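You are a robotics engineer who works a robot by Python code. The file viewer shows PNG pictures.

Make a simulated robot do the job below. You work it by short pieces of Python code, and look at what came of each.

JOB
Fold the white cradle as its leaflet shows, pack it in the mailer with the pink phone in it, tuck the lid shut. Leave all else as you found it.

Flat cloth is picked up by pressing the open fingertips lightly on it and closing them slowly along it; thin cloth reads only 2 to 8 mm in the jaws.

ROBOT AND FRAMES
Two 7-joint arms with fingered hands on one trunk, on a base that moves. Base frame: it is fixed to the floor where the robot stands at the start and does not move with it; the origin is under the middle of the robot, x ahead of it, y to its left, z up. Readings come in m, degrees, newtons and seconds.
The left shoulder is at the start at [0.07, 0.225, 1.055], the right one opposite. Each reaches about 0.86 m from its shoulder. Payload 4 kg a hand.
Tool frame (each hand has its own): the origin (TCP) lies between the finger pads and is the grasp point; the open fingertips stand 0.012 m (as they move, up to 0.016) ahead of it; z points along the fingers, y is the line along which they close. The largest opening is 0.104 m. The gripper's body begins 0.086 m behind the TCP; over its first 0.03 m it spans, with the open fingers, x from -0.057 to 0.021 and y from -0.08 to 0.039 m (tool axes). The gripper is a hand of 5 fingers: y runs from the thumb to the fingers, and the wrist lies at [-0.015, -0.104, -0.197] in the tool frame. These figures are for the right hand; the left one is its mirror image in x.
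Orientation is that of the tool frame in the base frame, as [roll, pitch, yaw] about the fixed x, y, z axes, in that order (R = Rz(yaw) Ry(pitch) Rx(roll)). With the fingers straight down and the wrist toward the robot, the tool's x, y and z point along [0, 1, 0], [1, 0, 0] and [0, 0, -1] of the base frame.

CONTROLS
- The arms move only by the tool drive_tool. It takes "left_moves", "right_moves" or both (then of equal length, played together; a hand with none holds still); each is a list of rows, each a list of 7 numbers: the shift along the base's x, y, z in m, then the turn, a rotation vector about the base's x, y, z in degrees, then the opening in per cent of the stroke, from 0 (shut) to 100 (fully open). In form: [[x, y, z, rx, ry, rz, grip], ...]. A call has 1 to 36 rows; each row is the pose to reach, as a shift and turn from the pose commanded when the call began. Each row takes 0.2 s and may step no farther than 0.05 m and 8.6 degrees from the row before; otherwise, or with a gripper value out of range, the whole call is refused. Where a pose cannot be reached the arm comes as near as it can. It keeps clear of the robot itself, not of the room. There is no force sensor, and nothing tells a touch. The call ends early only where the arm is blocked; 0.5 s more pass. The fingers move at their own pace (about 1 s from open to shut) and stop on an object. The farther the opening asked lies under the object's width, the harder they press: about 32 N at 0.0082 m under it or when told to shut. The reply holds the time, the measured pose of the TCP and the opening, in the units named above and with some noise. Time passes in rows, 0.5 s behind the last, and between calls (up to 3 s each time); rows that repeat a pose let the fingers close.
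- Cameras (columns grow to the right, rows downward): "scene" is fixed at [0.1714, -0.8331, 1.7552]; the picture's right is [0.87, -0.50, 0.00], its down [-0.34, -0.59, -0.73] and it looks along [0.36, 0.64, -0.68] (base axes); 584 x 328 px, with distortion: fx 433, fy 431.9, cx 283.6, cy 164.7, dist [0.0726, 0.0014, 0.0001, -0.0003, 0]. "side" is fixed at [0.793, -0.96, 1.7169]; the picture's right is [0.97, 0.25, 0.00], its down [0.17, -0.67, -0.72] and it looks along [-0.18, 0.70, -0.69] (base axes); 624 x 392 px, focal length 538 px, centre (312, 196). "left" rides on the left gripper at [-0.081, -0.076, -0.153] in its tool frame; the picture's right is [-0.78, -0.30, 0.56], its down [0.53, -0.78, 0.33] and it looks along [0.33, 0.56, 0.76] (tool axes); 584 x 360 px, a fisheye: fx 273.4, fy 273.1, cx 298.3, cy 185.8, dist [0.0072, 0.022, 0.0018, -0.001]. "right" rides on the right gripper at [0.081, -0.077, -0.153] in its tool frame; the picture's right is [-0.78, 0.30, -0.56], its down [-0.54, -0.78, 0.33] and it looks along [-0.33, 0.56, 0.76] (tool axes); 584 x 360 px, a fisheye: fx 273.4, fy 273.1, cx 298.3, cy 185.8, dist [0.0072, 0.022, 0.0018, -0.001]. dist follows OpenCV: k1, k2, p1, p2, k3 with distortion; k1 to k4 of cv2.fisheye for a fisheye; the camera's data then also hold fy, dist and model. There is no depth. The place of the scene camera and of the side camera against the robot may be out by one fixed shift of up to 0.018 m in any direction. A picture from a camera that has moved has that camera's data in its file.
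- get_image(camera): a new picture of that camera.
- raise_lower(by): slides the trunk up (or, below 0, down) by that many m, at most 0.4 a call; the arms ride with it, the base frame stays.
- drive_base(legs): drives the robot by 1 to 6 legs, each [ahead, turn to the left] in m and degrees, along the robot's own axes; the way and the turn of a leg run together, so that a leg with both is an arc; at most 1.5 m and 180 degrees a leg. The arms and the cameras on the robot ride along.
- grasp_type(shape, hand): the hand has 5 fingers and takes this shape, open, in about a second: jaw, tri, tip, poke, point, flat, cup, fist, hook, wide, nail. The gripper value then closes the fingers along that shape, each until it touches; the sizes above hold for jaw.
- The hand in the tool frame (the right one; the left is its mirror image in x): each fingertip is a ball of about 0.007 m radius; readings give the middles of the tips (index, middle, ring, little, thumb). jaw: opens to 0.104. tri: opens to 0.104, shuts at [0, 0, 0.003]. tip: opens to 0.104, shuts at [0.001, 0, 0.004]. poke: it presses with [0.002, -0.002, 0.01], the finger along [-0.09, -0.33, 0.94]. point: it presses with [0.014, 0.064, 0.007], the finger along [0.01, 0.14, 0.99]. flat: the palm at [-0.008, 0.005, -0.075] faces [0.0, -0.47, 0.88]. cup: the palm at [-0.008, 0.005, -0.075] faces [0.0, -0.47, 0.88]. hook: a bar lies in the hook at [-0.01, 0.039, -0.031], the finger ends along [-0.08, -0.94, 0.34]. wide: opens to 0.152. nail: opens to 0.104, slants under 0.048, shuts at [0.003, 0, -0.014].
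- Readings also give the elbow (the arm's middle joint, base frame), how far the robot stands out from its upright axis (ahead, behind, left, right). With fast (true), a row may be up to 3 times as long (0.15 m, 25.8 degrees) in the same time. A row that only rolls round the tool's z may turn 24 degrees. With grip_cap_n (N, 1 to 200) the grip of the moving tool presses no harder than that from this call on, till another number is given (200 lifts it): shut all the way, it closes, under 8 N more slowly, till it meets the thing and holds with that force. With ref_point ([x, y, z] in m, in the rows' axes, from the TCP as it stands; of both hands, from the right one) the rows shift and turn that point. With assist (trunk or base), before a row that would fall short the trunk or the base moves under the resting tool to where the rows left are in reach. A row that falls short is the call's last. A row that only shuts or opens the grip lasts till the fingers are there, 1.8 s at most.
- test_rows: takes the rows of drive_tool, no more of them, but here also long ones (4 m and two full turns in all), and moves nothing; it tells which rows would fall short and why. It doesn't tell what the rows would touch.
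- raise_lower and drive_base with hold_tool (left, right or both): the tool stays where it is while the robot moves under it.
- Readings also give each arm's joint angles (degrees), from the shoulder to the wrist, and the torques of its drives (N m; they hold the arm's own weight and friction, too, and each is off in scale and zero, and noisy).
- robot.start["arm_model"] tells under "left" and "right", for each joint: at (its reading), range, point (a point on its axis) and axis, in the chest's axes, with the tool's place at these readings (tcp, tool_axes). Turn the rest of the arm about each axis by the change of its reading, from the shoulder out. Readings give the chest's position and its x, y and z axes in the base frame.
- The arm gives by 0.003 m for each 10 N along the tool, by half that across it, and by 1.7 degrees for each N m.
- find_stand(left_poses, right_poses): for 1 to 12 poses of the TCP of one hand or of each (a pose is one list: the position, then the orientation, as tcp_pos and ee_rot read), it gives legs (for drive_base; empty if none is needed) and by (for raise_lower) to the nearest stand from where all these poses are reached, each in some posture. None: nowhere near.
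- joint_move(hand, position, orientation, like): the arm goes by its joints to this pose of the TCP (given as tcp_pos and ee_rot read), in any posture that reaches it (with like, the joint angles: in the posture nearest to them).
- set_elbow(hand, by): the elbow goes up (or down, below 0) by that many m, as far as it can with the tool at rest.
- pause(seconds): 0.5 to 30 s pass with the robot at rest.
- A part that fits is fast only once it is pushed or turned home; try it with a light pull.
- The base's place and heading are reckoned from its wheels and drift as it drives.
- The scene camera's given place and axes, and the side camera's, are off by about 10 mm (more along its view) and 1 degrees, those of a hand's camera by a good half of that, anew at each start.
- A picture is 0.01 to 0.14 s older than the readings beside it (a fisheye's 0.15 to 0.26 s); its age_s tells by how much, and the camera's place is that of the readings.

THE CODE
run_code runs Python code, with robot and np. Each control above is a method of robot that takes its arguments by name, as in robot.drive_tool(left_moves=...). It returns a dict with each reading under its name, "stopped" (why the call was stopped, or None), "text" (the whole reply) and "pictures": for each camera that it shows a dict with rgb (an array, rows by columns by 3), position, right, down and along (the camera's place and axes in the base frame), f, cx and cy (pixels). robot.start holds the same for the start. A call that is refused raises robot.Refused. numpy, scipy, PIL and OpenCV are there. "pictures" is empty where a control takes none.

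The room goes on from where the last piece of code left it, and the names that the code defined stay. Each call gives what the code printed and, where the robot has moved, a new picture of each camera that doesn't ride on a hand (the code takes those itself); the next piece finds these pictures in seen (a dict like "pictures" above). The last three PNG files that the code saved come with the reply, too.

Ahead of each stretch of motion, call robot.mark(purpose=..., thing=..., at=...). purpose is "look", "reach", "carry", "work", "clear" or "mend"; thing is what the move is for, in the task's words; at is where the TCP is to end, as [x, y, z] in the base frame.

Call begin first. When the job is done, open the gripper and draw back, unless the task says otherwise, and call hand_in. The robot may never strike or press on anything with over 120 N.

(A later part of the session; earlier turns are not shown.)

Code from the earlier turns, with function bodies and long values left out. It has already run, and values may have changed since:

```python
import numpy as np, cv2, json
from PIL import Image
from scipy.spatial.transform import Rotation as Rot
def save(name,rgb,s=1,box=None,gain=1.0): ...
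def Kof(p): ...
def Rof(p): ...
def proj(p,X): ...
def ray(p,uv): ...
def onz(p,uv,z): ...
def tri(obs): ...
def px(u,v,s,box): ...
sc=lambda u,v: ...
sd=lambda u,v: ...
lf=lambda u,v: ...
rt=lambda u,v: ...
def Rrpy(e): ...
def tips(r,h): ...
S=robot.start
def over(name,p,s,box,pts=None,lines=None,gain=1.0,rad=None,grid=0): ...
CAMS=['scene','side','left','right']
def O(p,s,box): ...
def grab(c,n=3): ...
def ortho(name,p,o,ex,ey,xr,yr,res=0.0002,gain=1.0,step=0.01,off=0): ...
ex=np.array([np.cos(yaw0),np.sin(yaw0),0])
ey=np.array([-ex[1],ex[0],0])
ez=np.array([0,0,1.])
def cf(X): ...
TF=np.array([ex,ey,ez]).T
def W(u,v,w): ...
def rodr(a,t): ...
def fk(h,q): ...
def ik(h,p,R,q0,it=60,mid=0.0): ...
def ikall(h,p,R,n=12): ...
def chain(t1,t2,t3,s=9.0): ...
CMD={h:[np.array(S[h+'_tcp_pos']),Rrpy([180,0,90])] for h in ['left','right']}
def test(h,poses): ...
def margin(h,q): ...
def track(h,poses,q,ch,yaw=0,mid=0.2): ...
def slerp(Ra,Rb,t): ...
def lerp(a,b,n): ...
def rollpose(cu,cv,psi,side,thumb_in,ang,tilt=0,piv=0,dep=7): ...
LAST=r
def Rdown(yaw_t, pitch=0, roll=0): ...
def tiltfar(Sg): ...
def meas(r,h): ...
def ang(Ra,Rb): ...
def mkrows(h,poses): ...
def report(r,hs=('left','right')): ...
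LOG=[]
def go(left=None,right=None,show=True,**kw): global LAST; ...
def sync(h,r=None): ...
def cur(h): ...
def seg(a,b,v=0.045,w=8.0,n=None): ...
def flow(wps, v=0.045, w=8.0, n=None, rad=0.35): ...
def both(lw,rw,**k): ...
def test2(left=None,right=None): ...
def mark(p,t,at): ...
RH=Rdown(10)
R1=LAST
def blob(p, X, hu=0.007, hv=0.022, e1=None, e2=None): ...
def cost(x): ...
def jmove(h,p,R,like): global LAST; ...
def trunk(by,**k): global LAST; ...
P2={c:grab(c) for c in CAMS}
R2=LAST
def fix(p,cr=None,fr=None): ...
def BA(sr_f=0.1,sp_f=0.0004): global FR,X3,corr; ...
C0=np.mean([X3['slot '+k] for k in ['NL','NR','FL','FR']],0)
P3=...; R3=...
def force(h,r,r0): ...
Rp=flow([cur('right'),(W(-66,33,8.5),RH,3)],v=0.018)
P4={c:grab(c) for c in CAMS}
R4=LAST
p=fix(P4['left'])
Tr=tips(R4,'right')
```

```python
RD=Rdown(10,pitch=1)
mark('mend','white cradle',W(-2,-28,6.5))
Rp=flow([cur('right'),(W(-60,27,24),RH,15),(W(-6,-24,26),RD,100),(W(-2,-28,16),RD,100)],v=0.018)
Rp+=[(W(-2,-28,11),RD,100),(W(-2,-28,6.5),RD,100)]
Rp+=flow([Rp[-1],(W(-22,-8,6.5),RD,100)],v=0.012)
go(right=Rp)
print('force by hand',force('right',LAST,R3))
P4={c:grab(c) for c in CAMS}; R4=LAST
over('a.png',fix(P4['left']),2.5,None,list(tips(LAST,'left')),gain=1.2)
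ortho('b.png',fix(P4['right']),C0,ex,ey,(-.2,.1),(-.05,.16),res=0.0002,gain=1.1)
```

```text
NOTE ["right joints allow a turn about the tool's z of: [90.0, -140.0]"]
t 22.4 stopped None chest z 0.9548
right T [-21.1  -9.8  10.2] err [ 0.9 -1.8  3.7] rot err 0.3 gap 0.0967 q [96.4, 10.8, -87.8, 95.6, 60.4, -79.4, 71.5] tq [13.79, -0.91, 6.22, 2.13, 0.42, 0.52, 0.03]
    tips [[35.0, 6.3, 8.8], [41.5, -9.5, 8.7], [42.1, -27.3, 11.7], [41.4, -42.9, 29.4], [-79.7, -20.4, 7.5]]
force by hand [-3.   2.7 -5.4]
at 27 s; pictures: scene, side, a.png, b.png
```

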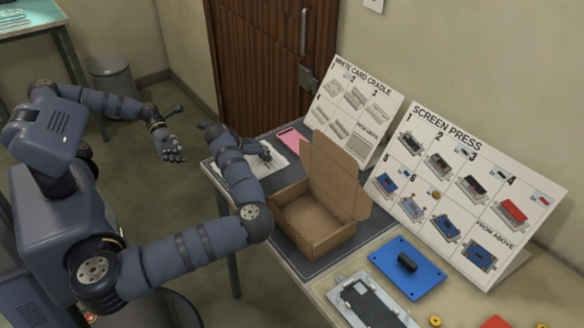

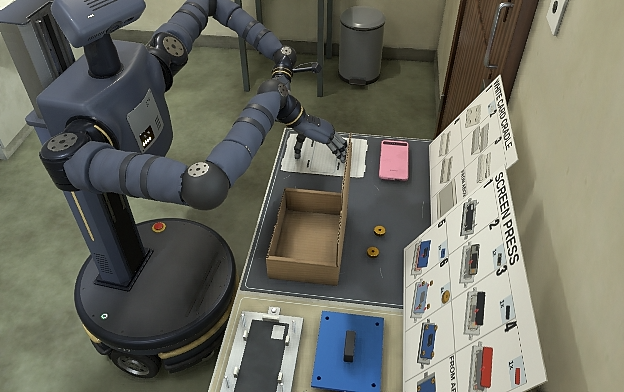

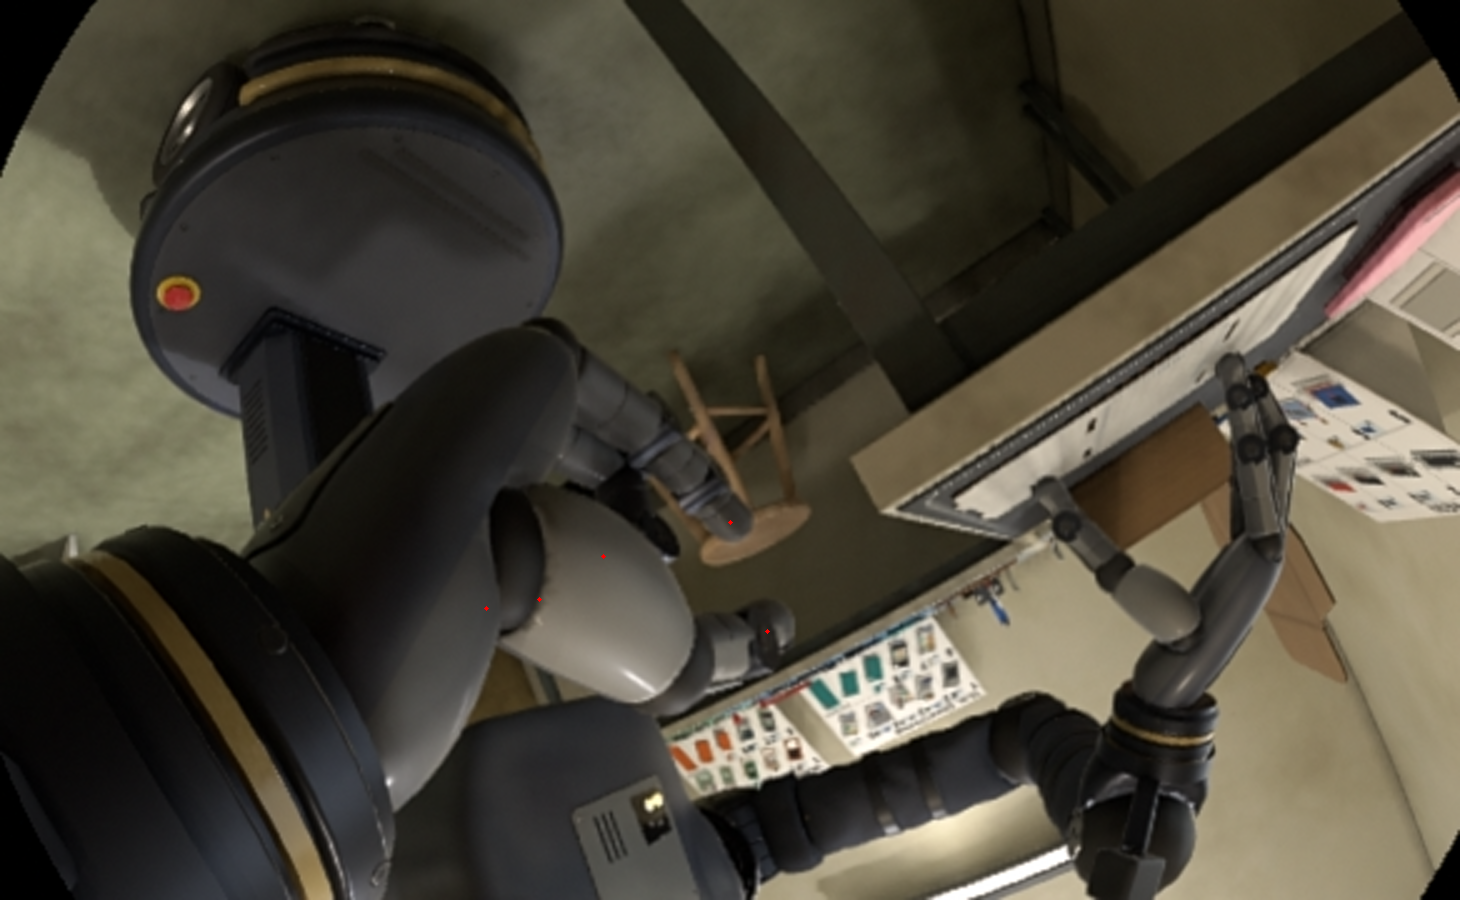

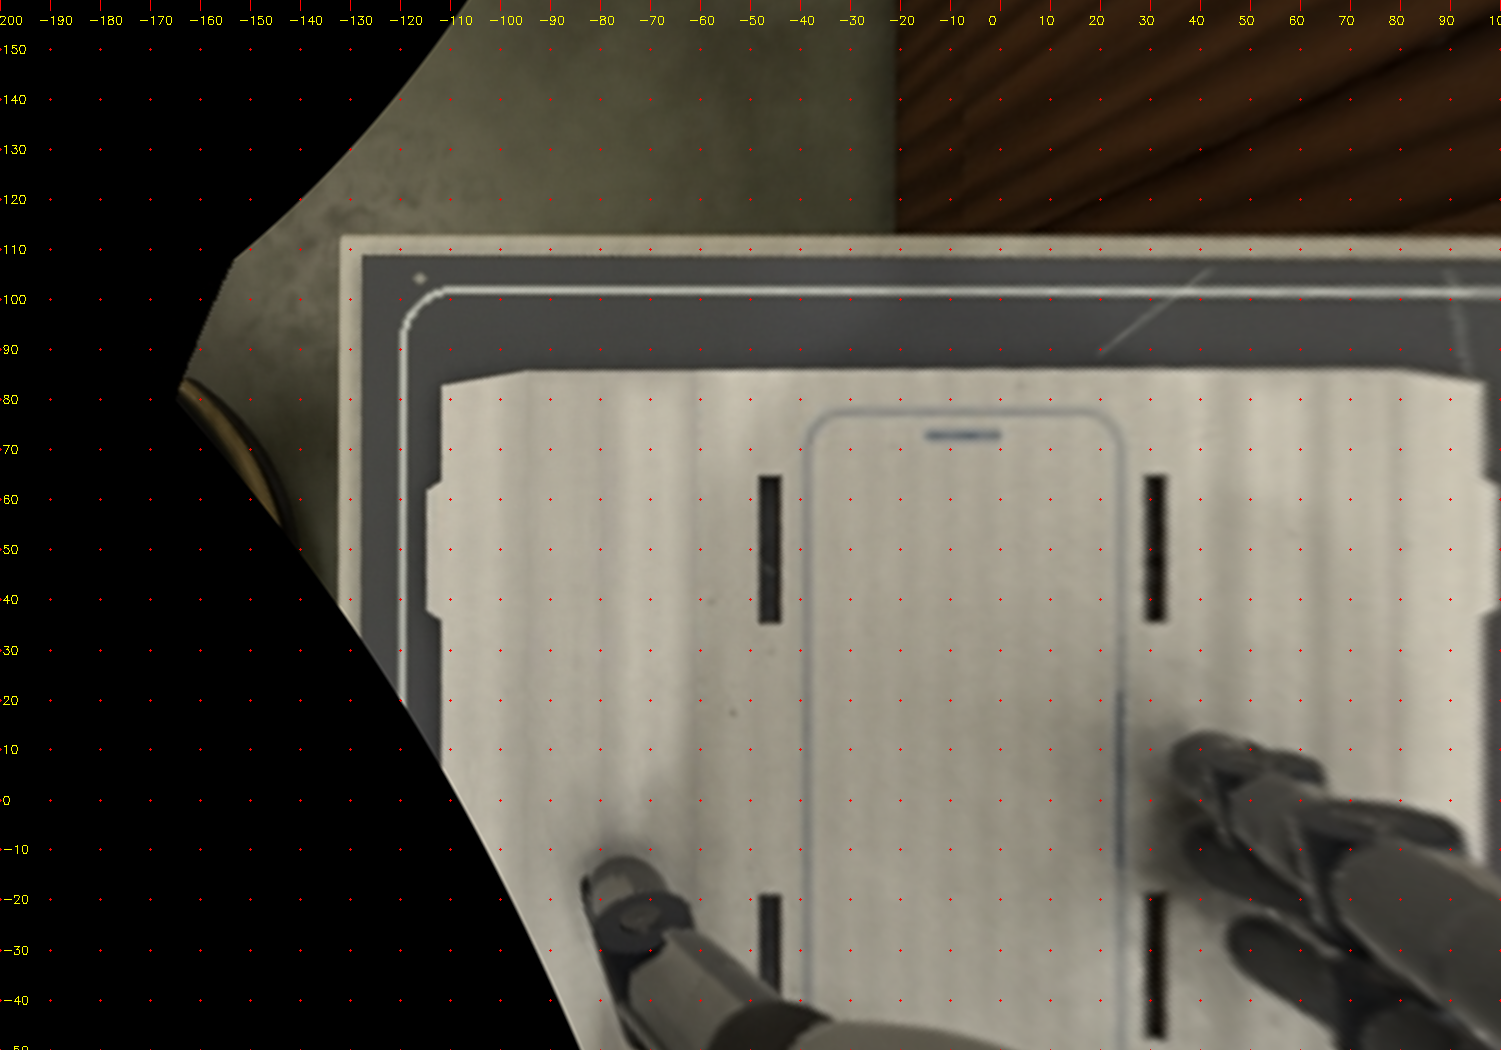

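```python
for c in ['right','left']:
    ps=[robot.get_image(camera=c)['pictures'][c] for i in range(5)]
    for p in ps: print(c,p['position'],np.degrees(Rot.from_matrix(Rof(p)@Rof(ps[0]).T).as_rotvec()).round(3),p['age_s'])
    pp,RR=meas(LAST,c); print('cam in tool',RR.T@(ps[0]['position']-pp),(Rof(ps[0])@RR).round(4).tolist())
for r,PP in [(R2,P2),(R3,P3)]:
    for c in ['right','left']:
        pp,RR=meas(r,c); print(c,'cam in tool',RR.T@(PP[c]['position']-pp),(Rof(PP[c])@RR).round(4).tolist())
for r in [S,R1,R2,R3,LOG[-3],LOG[-2],LOG[-1]]:
    for h in ['left','right']:
        pp,RR,_,_=fk(h,r[h+'_joint angles']); Rc=np.array(r['chest axes']).T; m=meas(r,h)
        print(h,'fk-meas',(TF.T@(Rc@pp+r['chest position']-m[0])*1000).round(1),(TF.T@np.degrees(Rot.from_matrix(Rc@RR@m[1].T).as_rotvec())).round(2),end=' | ')
    print()
```

```text
right [0.4415 0.1406 0.9653] [0. 0. 0.] 0.209
right [0.4415 0.1406 0.9653] [ 0.002  0.004 -0.001] 0.202
right [0.4418 0.1405 0.9653] [ 0.038  0.003 -0.019] 0.215
right [0.4418 0.1398 0.9664] [ 0.128 -0.    -0.081] 0.221
right [0.4413 0.1399 0.9666] [ 0.023 -0.056 -0.106] 0.224
cam in tool [ 0.0827 -0.0767 -0.1526] [[-0.7776, 0.2973, -0.554], [-0.5347, -0.7763, 0.3339], [-0.3307, 0.5559, 0.7626]]
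left [0.4427 0.429  0.8386] [0. 0. 0.] 0.199
left [0.4428 0.4291 0.8386] [0. 0. 0.] 0.192
left [0.4428 0.4291 0.8386] [ 0.004 -0.007 -0.001] 0.208
left [0.4427 0.429  0.8387] [-0.004  0.005 -0.006] 0.201
left [0.4427 0.429  0.8386] [ 0.003  0.003 -0.003] 0.19
cam in tool [-0.0821 -0.0764 -0.152 ] [[-0.7756, -0.2961, 0.5574], [0.5349, -0.7772, 0.3315], [0.3351, 0.5553, 0.7612]]
right cam in tool [ 0.0826 -0.0764 -0.1525] [[-0.7756, 0.2978, -0.5565], [-0.5359, -0.7765, 0.3314], [-0.3335, 0.5552, 0.7619]]
left cam in tool [-0.0823 -0.0784 -0.1513] [[-0.7755, -0.2971, 0.557], [0.5351, -0.7775, 0.3304], [0.3349, 0.5544, 0.7619]]
right cam in tool [ 0.081  -0.0764 -0.1527] [[-0.7764, 0.2959, -0.5565], [-0.5348, -0.7765, 0.3332], [-0.3336, 0.5563, 0.7611]]
left cam in tool [-0.0814 -0.0741 -0.1528] [[-0.777, -0.2951, 0.556], [0.5342, -0.7765, 0.3343], [0.333, 0.5568, 0.761]]
left fk-meas [ 0.6 -0.4  1.4] [0.05 0.04 0.04] | right fk-meas [-0.6 -1.   1.9] [ 0.1  -0.03 -0.09] | 
left fk-meas [-0.   1.3 -0.7] [ 0.11  0.11 -0.02] | right fk-meas [ 0.2  0.5 -1.1] [ 0.18 -0.01 -0.11] | 
left fk-meas [ 0.3  1.1 -0.4] [-0.01 -0.01  0.08] | right fk-meas [0.3 1.4 0.1] [-0.01  0.05  0.01] | 
left fk-meas [-0.1 -0.7 -1.2] [0.05 0.03 0.08] | right fk-meas [ 0.1 -0.1  0.7] [ 0.03  0.1  -0.05] | 
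left fk-meas [ 0.7 -0.5  0.9] [-0.01  0.01 -0.05] | right fk-meas [0.4 0.  0.9] [ 0.14 -0.01 -0.17] | 
left fk-meas [ 0.3 -0.2 -0.6] [0.04 0.04 0.02] | right fk-meas [ 0.8  0.2 -0.5] [ 0.05 -0.04 -0.16] | 
left fk-meas [-0.1 -0.3  0.9] [-0.05 -0.05 -0.14] | right fk-meas [1.2 0.5 0.3] [ 0.01 -0.13 -0.09] |
at 32 s; pictures: none, as the robot has not moved
```

```python
pr=grab('right',1); pl=grab('left',1)
ortho('b.png',fix(pr),C0,ex,ey,(-.15,.1),(-.05,.13),res=0.0002,gain=1.1)
A=[over(None,fix(p),8,(335,175,425,225),[X3['mat L']],gain=1.2) for p in (P3['left'],P4['left'],pl)]
Image.fromarray(np.vstack(A)).save('a.png')
print(pr['position'],P4['right']['position'],pl['position'],P4['left']['position'],P3['left']['position'])
print(LAST['robot x, y, heading'],LAST['chest position'],LAST['chest axes'])
```

```text
[0.4413 0.1403 0.9656] [0.4414 0.1407 0.9653] [0.4427 0.429  0.8387] [0.4426 0.429  0.8387] [0.4434 0.4296 0.8379]
[-0.0001, 0.0012, -0.1] [-0.0002, -0.0, 0.9548] [[1.0, -0.0001, 0.0002], [0.0001, 1.0, 0.0001], [-0.0002, -0.0001, 1.0]]
at 35 s; pictures: b.png, a.png
```

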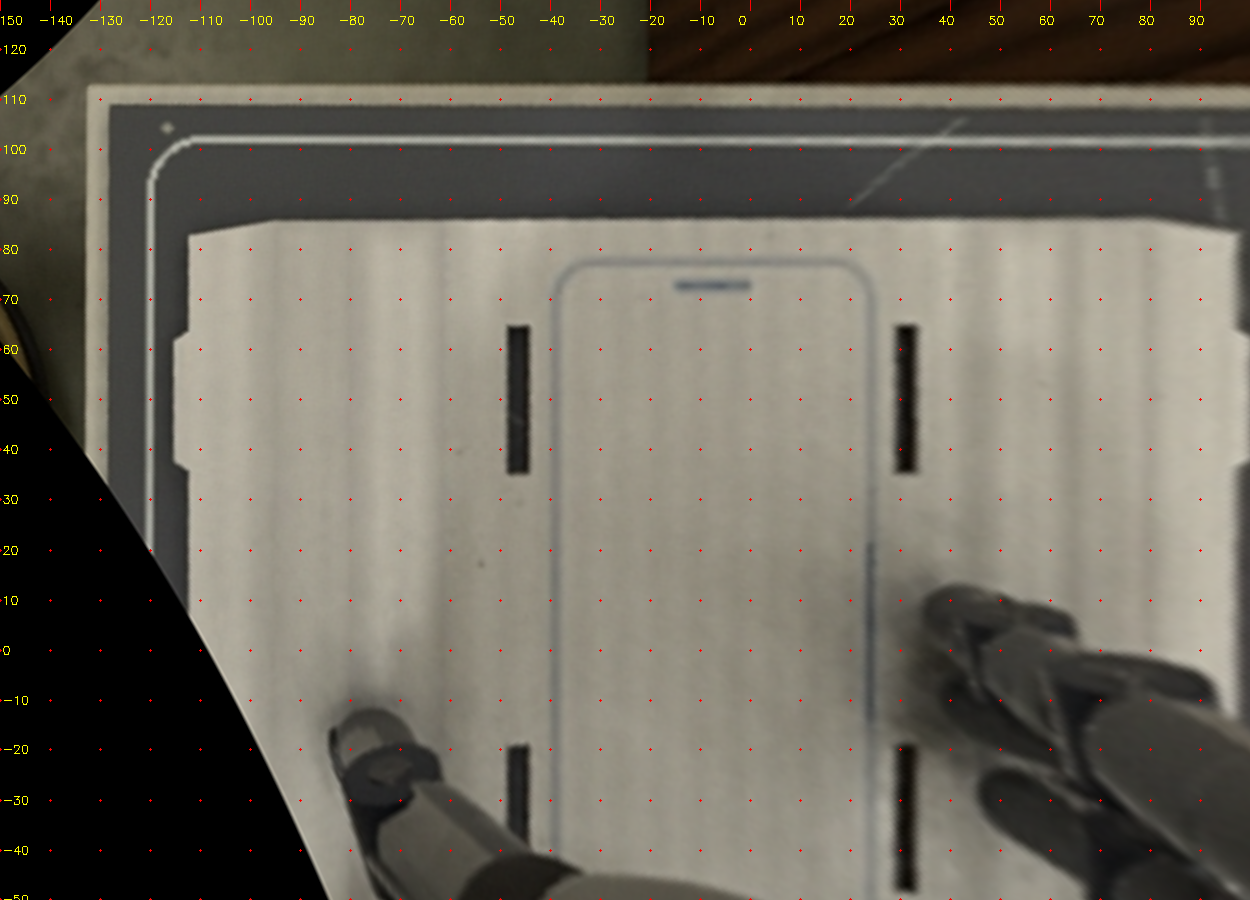

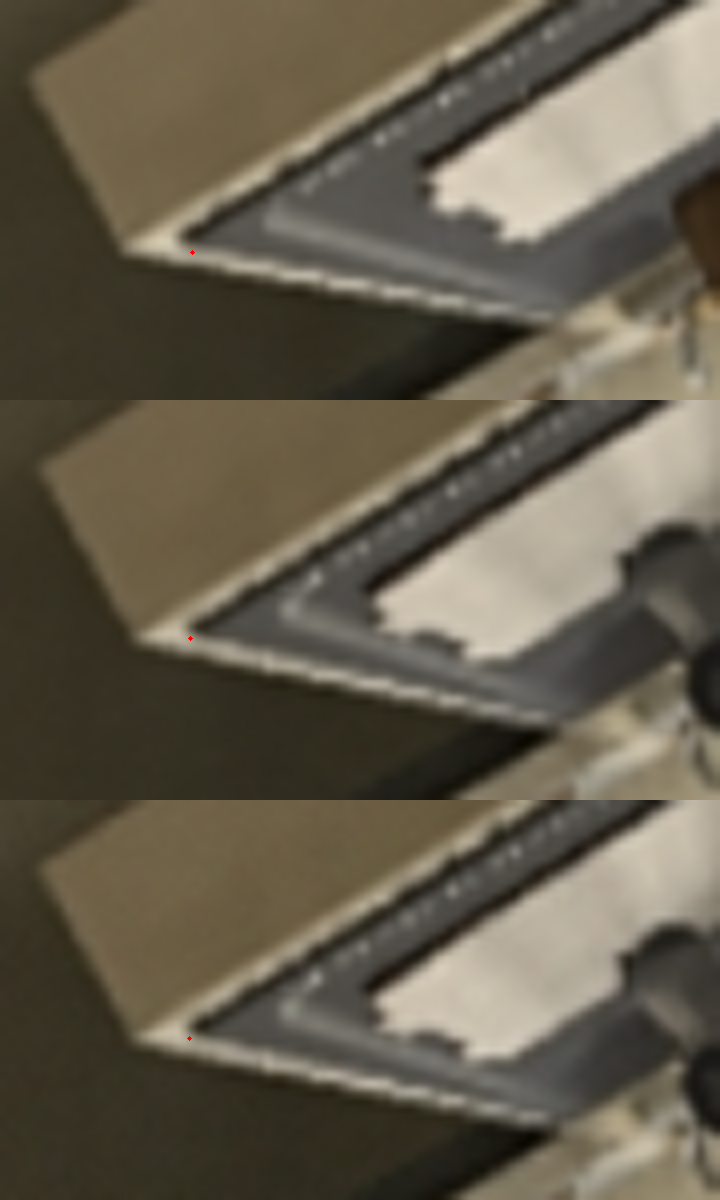

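```python
Rp=flow([cur('right'),(W(-62,42,6.5),RD,100)],v=0.014)
mark('work','white cradle',Rp[-1][0]); go(right=Rp)
print('force by hand',force('right',LAST,R3))
P4={c:grab(c) for c in CAMS}; R4=LAST
over('a.png',fix(P4['left']),2.5,None,list(tips(LAST,'left')),gain=1.2)
ortho('b.png',fix(P4['right']),C0,ex,ey,(-.2,.1),(-.05,.16),res=0.0002,gain=1.1)
```

```text
NOTE ["right joints allow a turn about the tool's z of: [70.0, -150.0]"]
t 36.8 stopped None chest z 0.9558
right T [-61.1  41.2  10. ] err [ 0.9 -0.8  3.5] rot err 0.8 gap 0.0988 q [97.4, 3.5, -88.0, 97.3, 59.7, -83.7, 79.7] tq [13.65, -0.35, 5.87, 1.6, 0.11, 0.32, -0.05]
    tips [[-4.9, 57.1, 9.0], [-0.3, 40.5, 8.1], [2.1, 23.5, 11.8], [0.2, 7.5, 30.4], [-118.8, 32.7, 5.8]]
force by hand [-1.5  1.3 -6.1]
at 37 s; pictures: scene, side, a.png, b.png
```

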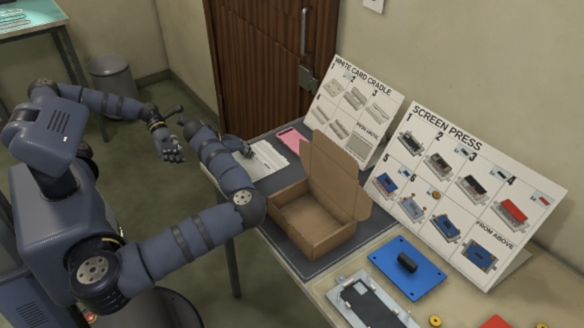

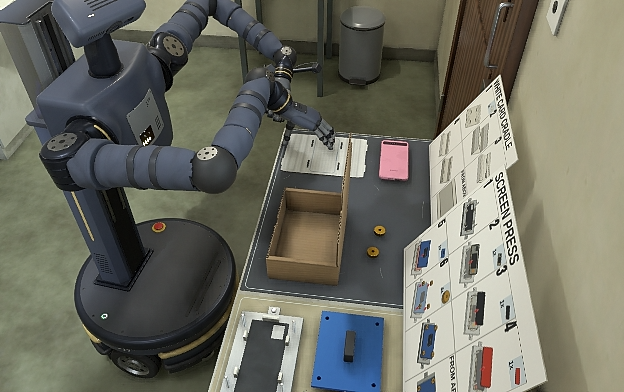

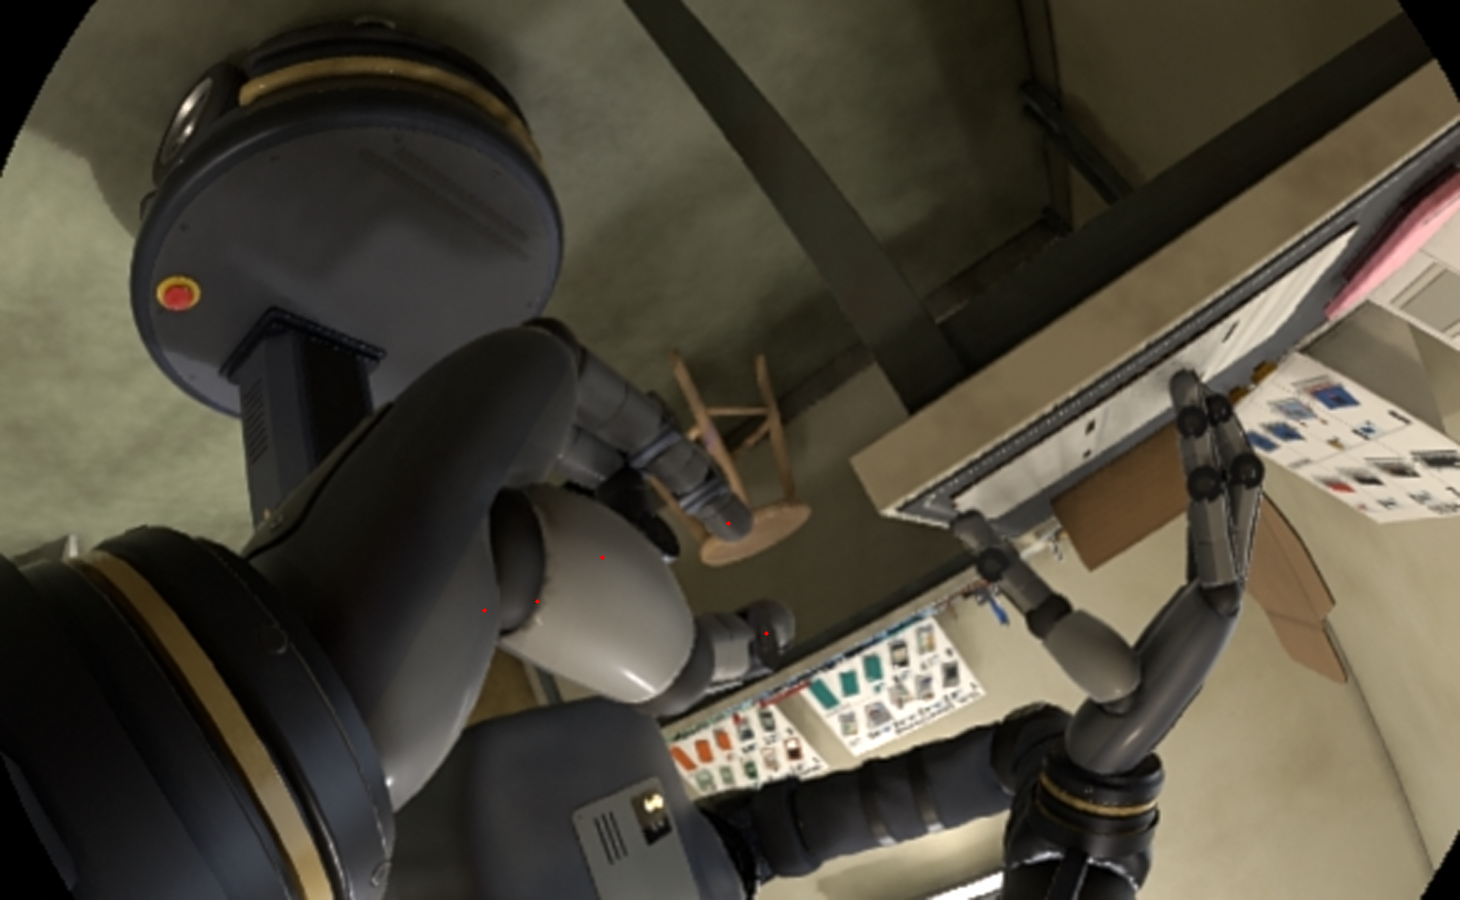

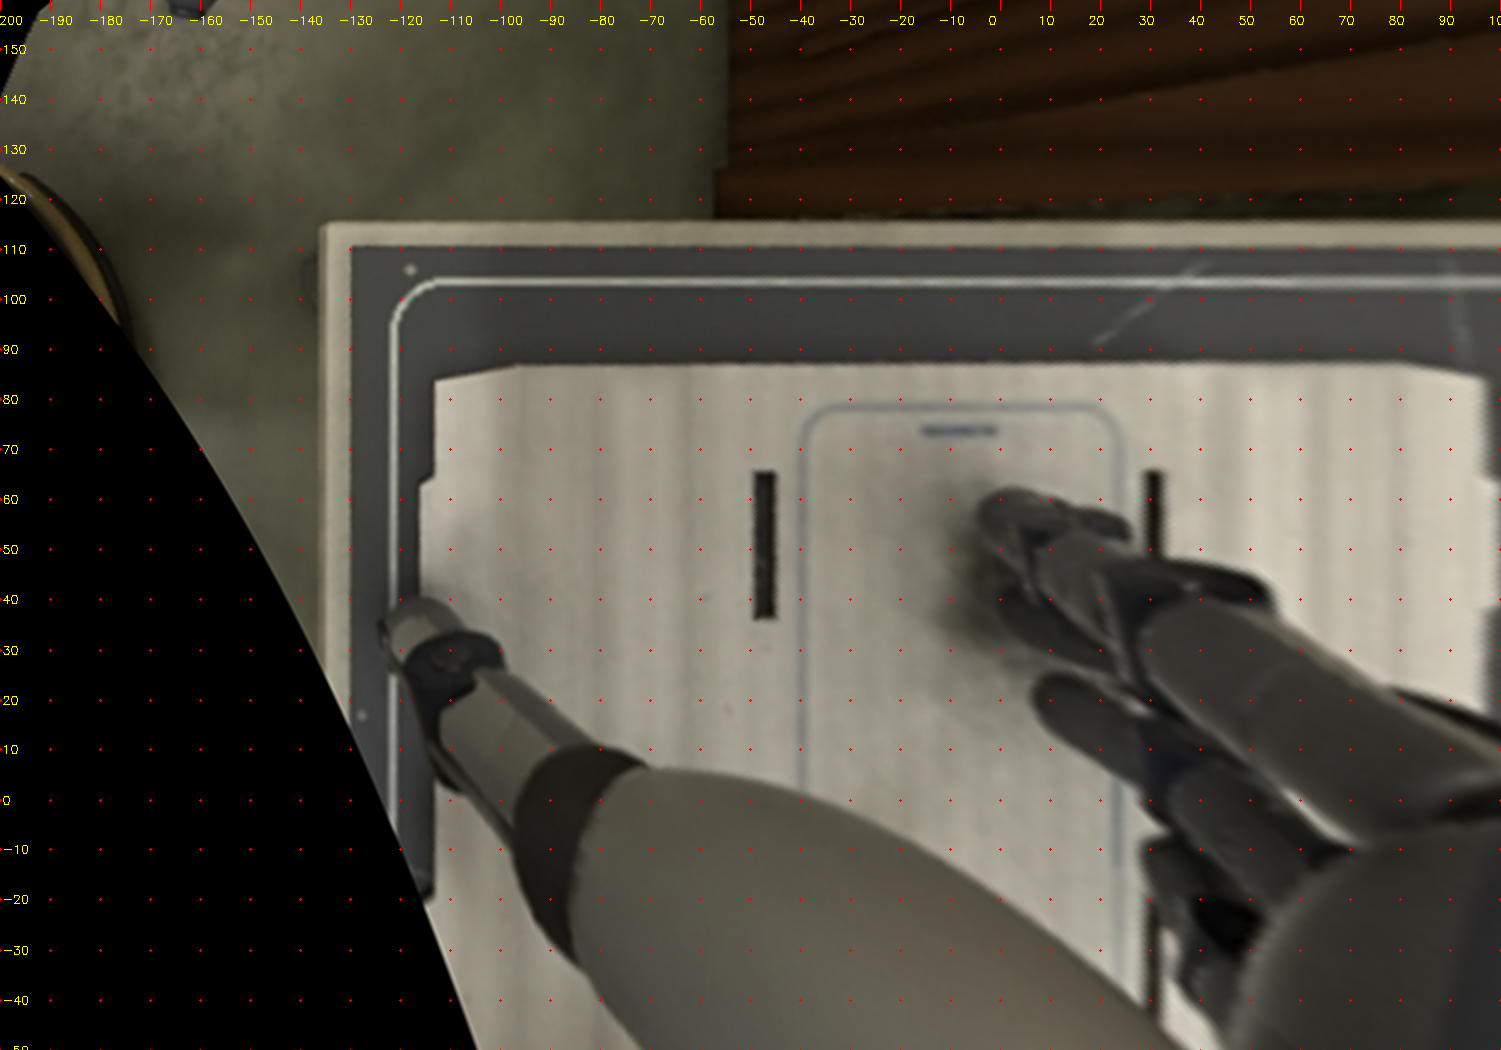

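```python
RT=Rdown(10,pitch=6); TH=np.array([-0.0005,-0.0595,0.0017])
def at_tip(X,R,off): return X-R@off
a=W(-47.5,-22.5,0)
mark('mend','white cradle',at_tip(a,RT,TH))
Rp=flow([cur('right'),(CMD['right'][0]+ez*.016,RD,100),(at_tip(a+ez*.02,RT,TH),RT,100),(at_tip(a+ez*.003,RT,TH),RT,100)],v=0.02)
go(right=Rp); print('force by hand',force('right',LAST,R3))
pr=grab('right',1); ortho('a.png',fix(pr),C0,ex,ey,(-.12,.05),(-.07,.05),res=0.0002,gain=1.1)
```

```text
NOTE ["right joints allow a turn about the tool's z of: [90.0, -130.0]"]
t 38.9 stopped None chest z 0.9556
right T [ 11.5 -12.1  14.9] err [ 1.  -0.3  4. ] rot err 0.4 gap 0.0988 q [96.1, 10.9, -88.6, 92.6, 56.6, -75.4, 69.9] tq [14.43, 0.14, 5.41, 1.25, -0.12, -0.12, -0.19]
    tips [[67.5, 4.2, 17.9], [71.3, -12.9, 16.6], [74.6, -29.4, 20.8], [71.5, -45.6, 39.0], [-46.7, -22.4, 7.6]]
force by hand [-1.3 -0.4 -5.2]
at 39 s; pictures: scene, side, a.png
```

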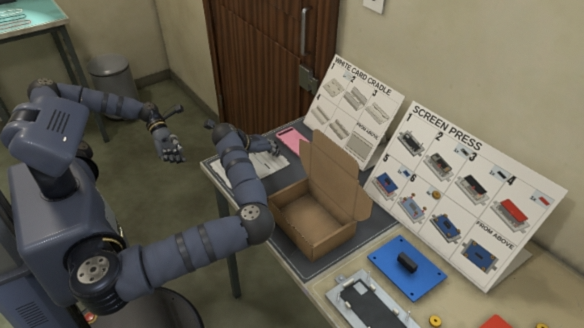

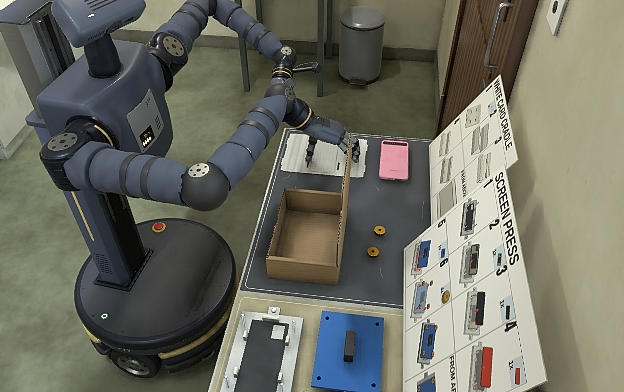

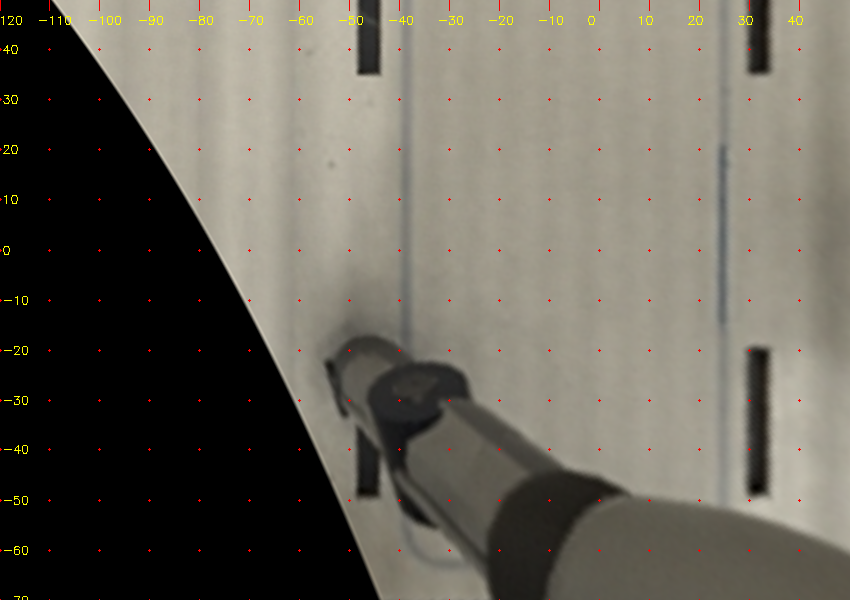

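```python
Rp=flow([cur('right'),(CMD['right'][0]+TF@np.array([-.057,.059,0]),RT,100)],v=0.014)
mark('work','white cradle',Rp[-1][0]); go(right=Rp)
print('force by hand',force('right',LAST,R3))
P4={c:grab(c,2) for c in CAMS}; R4=LAST
over('a.png',fix(P4['left']),2.5,None,list(tips(LAST,'left')),gain=1.2)
ortho('b.png',fix(P4['right']),C0,ex,ey,(-.2,.1),(-.05,.16),res=0.0002,gain=1.1)
```

```text
NOTE ["right joints allow a turn about the tool's z of: [70.0, -150.0]"]
t 40.8 stopped None chest z 0.9563
right T [-45.   47.2  13.6] err [ 1.5 -0.   2.7] rot err 0.5 gap 0.0982 q [96.8, 3.1, -88.4, 96.8, 55.2, -82.3, 79.7] tq [14.17, -0.22, 6.47, 0.92, -0.45, 0.33, 0.05]
    tips [[10.9, 63.6, 16.6], [14.8, 46.5, 15.4], [18.0, 30.1, 19.5], [15.0, 13.9, 37.8], [-102.0, 39.5, 7.3]]
force by hand [ 0.7  1.7 -4.7]
at 41 s; pictures: scene, side, a.png, b.png
```

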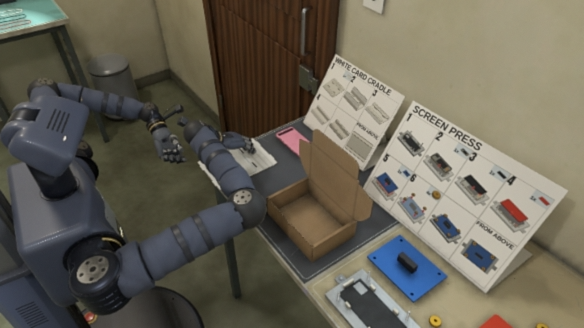

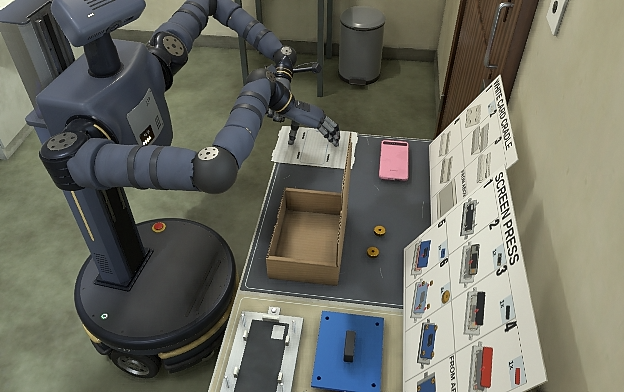

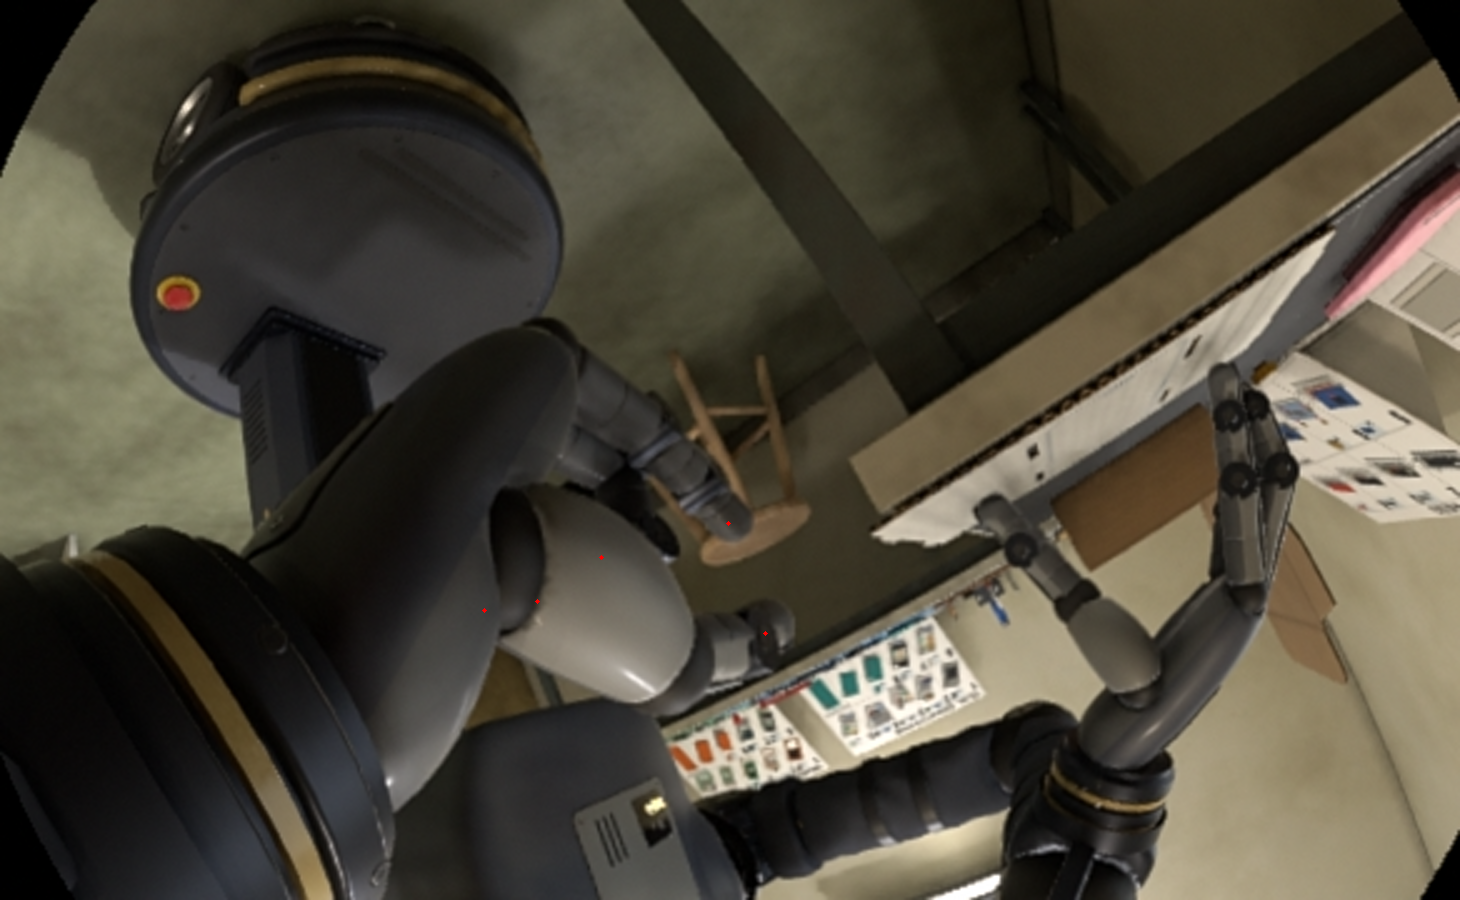

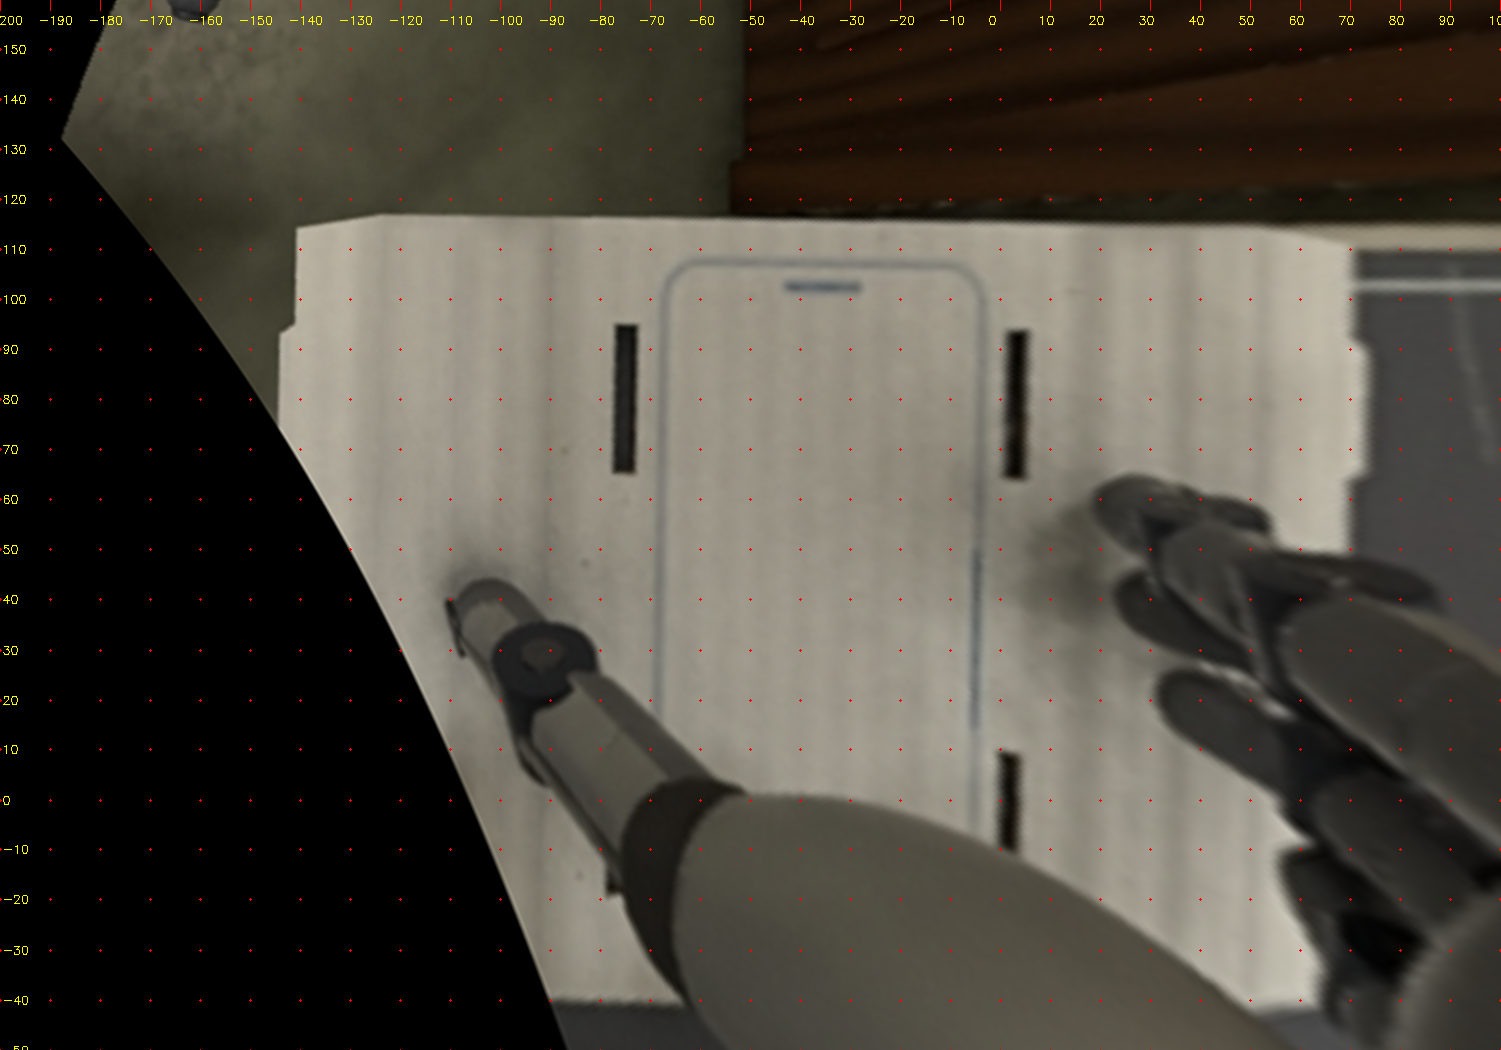

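```python
ch=np.array([0,0,.955])
for cu in [-36,-46]:
    ps=[rollpose(cu,64,0,-1,True,(Sg/3,)*3,15) for Sg in range(0,286,15)]
    o=track('left',[ps[0]]*3+ps,np.array([45,88,-70,118,-24,48,-99.]),ch)[3:]
    print(cu,'near',max(e for q,e in o),[int(margin('left',q)) for q,e in o[::2]],np.round(o[0][0]),np.round(o[-1][0]))
    ps=[rollpose(cu,64,0,1,False,(Sg/3,)*3,tiltfar(Sg)) for Sg in range(0,286,15)]
    o=track('left',[ps[0]]*3+ps,np.array([50,45,-55,56,0,85,75.]),ch)[3:]
    print(cu,'far',max(e for q,e in o),[int(margin('left',q)) for q,e in o[::2]],np.round(o[0][0]),np.round(o[4][0]),np.round(o[-1][0]))
ortho('a.png',fix(P4['left']),W(-102,39,0),-ex,ez,(-.04,.04),(-.015,.06),res=0.00009,gain=1.6)
```

```text
-36 near 0.0001723457867933072 [29, 34, 37, 31, 30, 34, 42, 47, 42, 29] [ 48.  87. -66. 114. -26.  53. -92.] [ 74.  81. -99. 107.  12.  37. 163.]
-36 far 0.00014383915872754637 [25, 12, 7, 10, 19, 31, 44, 42, 29, 29] [ 57.  40. -57.  43.  -2.  90.  78.] [ 66.  39. -59.  39. -14. 107.  26.] [  11.   64.  -31.  109. -127.  -19.  -93.]
-46 near 0.00017582524930667045 [27, 32, 38, 32, 31, 35, 43, 45, 40, 29] [ 48.  88. -66. 116. -25.  52. -93.] [ 71.  83. -96. 109.  12.  37. 163.]
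-46 far 0.00010962175072358653 [27, 15, 10, 12, 20, 32, 44, 40, 27, 27] [ 55.  42. -56.  48.  -1.  88.  78.] [ 63.  41. -57.  45. -14. 105.  27.] [   7.   63.  -27.  111. -128.  -18.  -93.]
at 41 s; pictures: a.png
```

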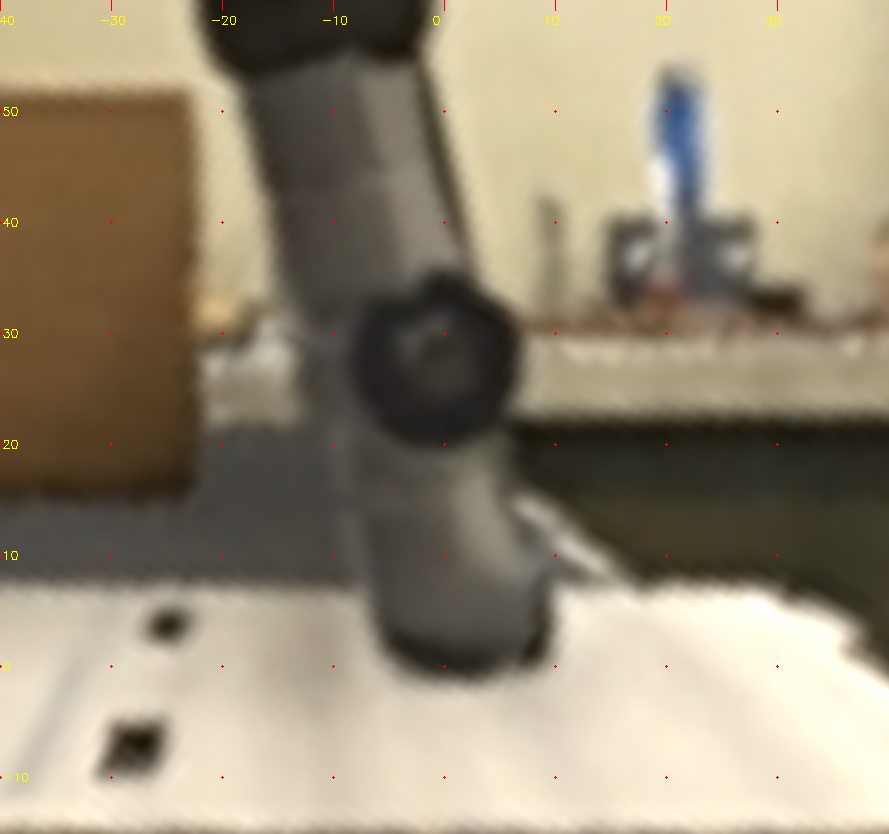

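```python
def fitblank(p,guess,keys=('NL','FL','FR','NR'),w=0):
    cu,cv,ps=guess; Rz=rodr(ez,np.radians(ps)); out=[];nom=[]
    for k in keys:
        n=np.array([39.0 if k[0]=='F' else -39.0,42.15 if k[1]=='L' else -42.15,0])
        X=W(cu,cv,w)+Rz@TF@n/1000
        uv,X=blob(p,X,e1=Rz@ex,e2=Rz@ey); out.append(TF.T@(X-C0)*1000); nom.append(n)
    out=np.array(out)[:,:2]; nom=np.array(nom)[:,:2]; a=out-out.mean(0); b=nom-nom.mean(0)
    th=np.arctan2((b[:,0]*a[:,1]-b[:,1]*a[:,0]).sum(),(a*b).sum()); R2_=np.array([[np.cos(th),-np.sin(th)],[np.sin(th),np.cos(th)]])
    c=out.mean(0)-R2_@nom.mean(0); print('slots',out.round(1).tolist(),'res',np.abs(out-nom@R2_.T-c).max().round(2)); return c[0],c[1],np.degrees(th)
th0=CMD['right'][0]+RT@TH; RT=Rdown(10,pitch=4)
Rp=flow([cur('right'),(at_tip(th0+TF@np.array([-.010,.038,0]),RT,TH),RT,100)],v=0.012)
mark('work','white cradle',Rp[-1][0]); go(right=Rp)
print('force by hand',force('right',LAST,R3))
pr=grab('right',1); ortho('b.png',fix(pr),C0,ex,ey,(-.2,.1),(-.05,.17),res=0.0002,gain=1.1)
```

```text
NOTE ["right joints allow a turn about the tool's z of: [50.0, -130.0]"]
t 42.3 stopped None chest z 0.9551
right T [-54.8  86.7  11.1] err [1.5 1.5 2.3] rot err 0.7 gap 0.0982 q [97.4, -3.8, -88.4, 90.9, 57.5, -83.3, 80.2] tq [14.67, 0.82, 6.69, 0.77, -0.78, 0.46, 0.08]
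    tips [[1.2, 103.3, 12.0], [5.0, 86.2, 10.9], [8.5, 69.8, 15.1], [6.2, 53.9, 33.6], [-112.2, 75.2, 6.5]]
force by hand [ 2.   2.  -4.2]
at 42 s; pictures: scene, side, b.png
```

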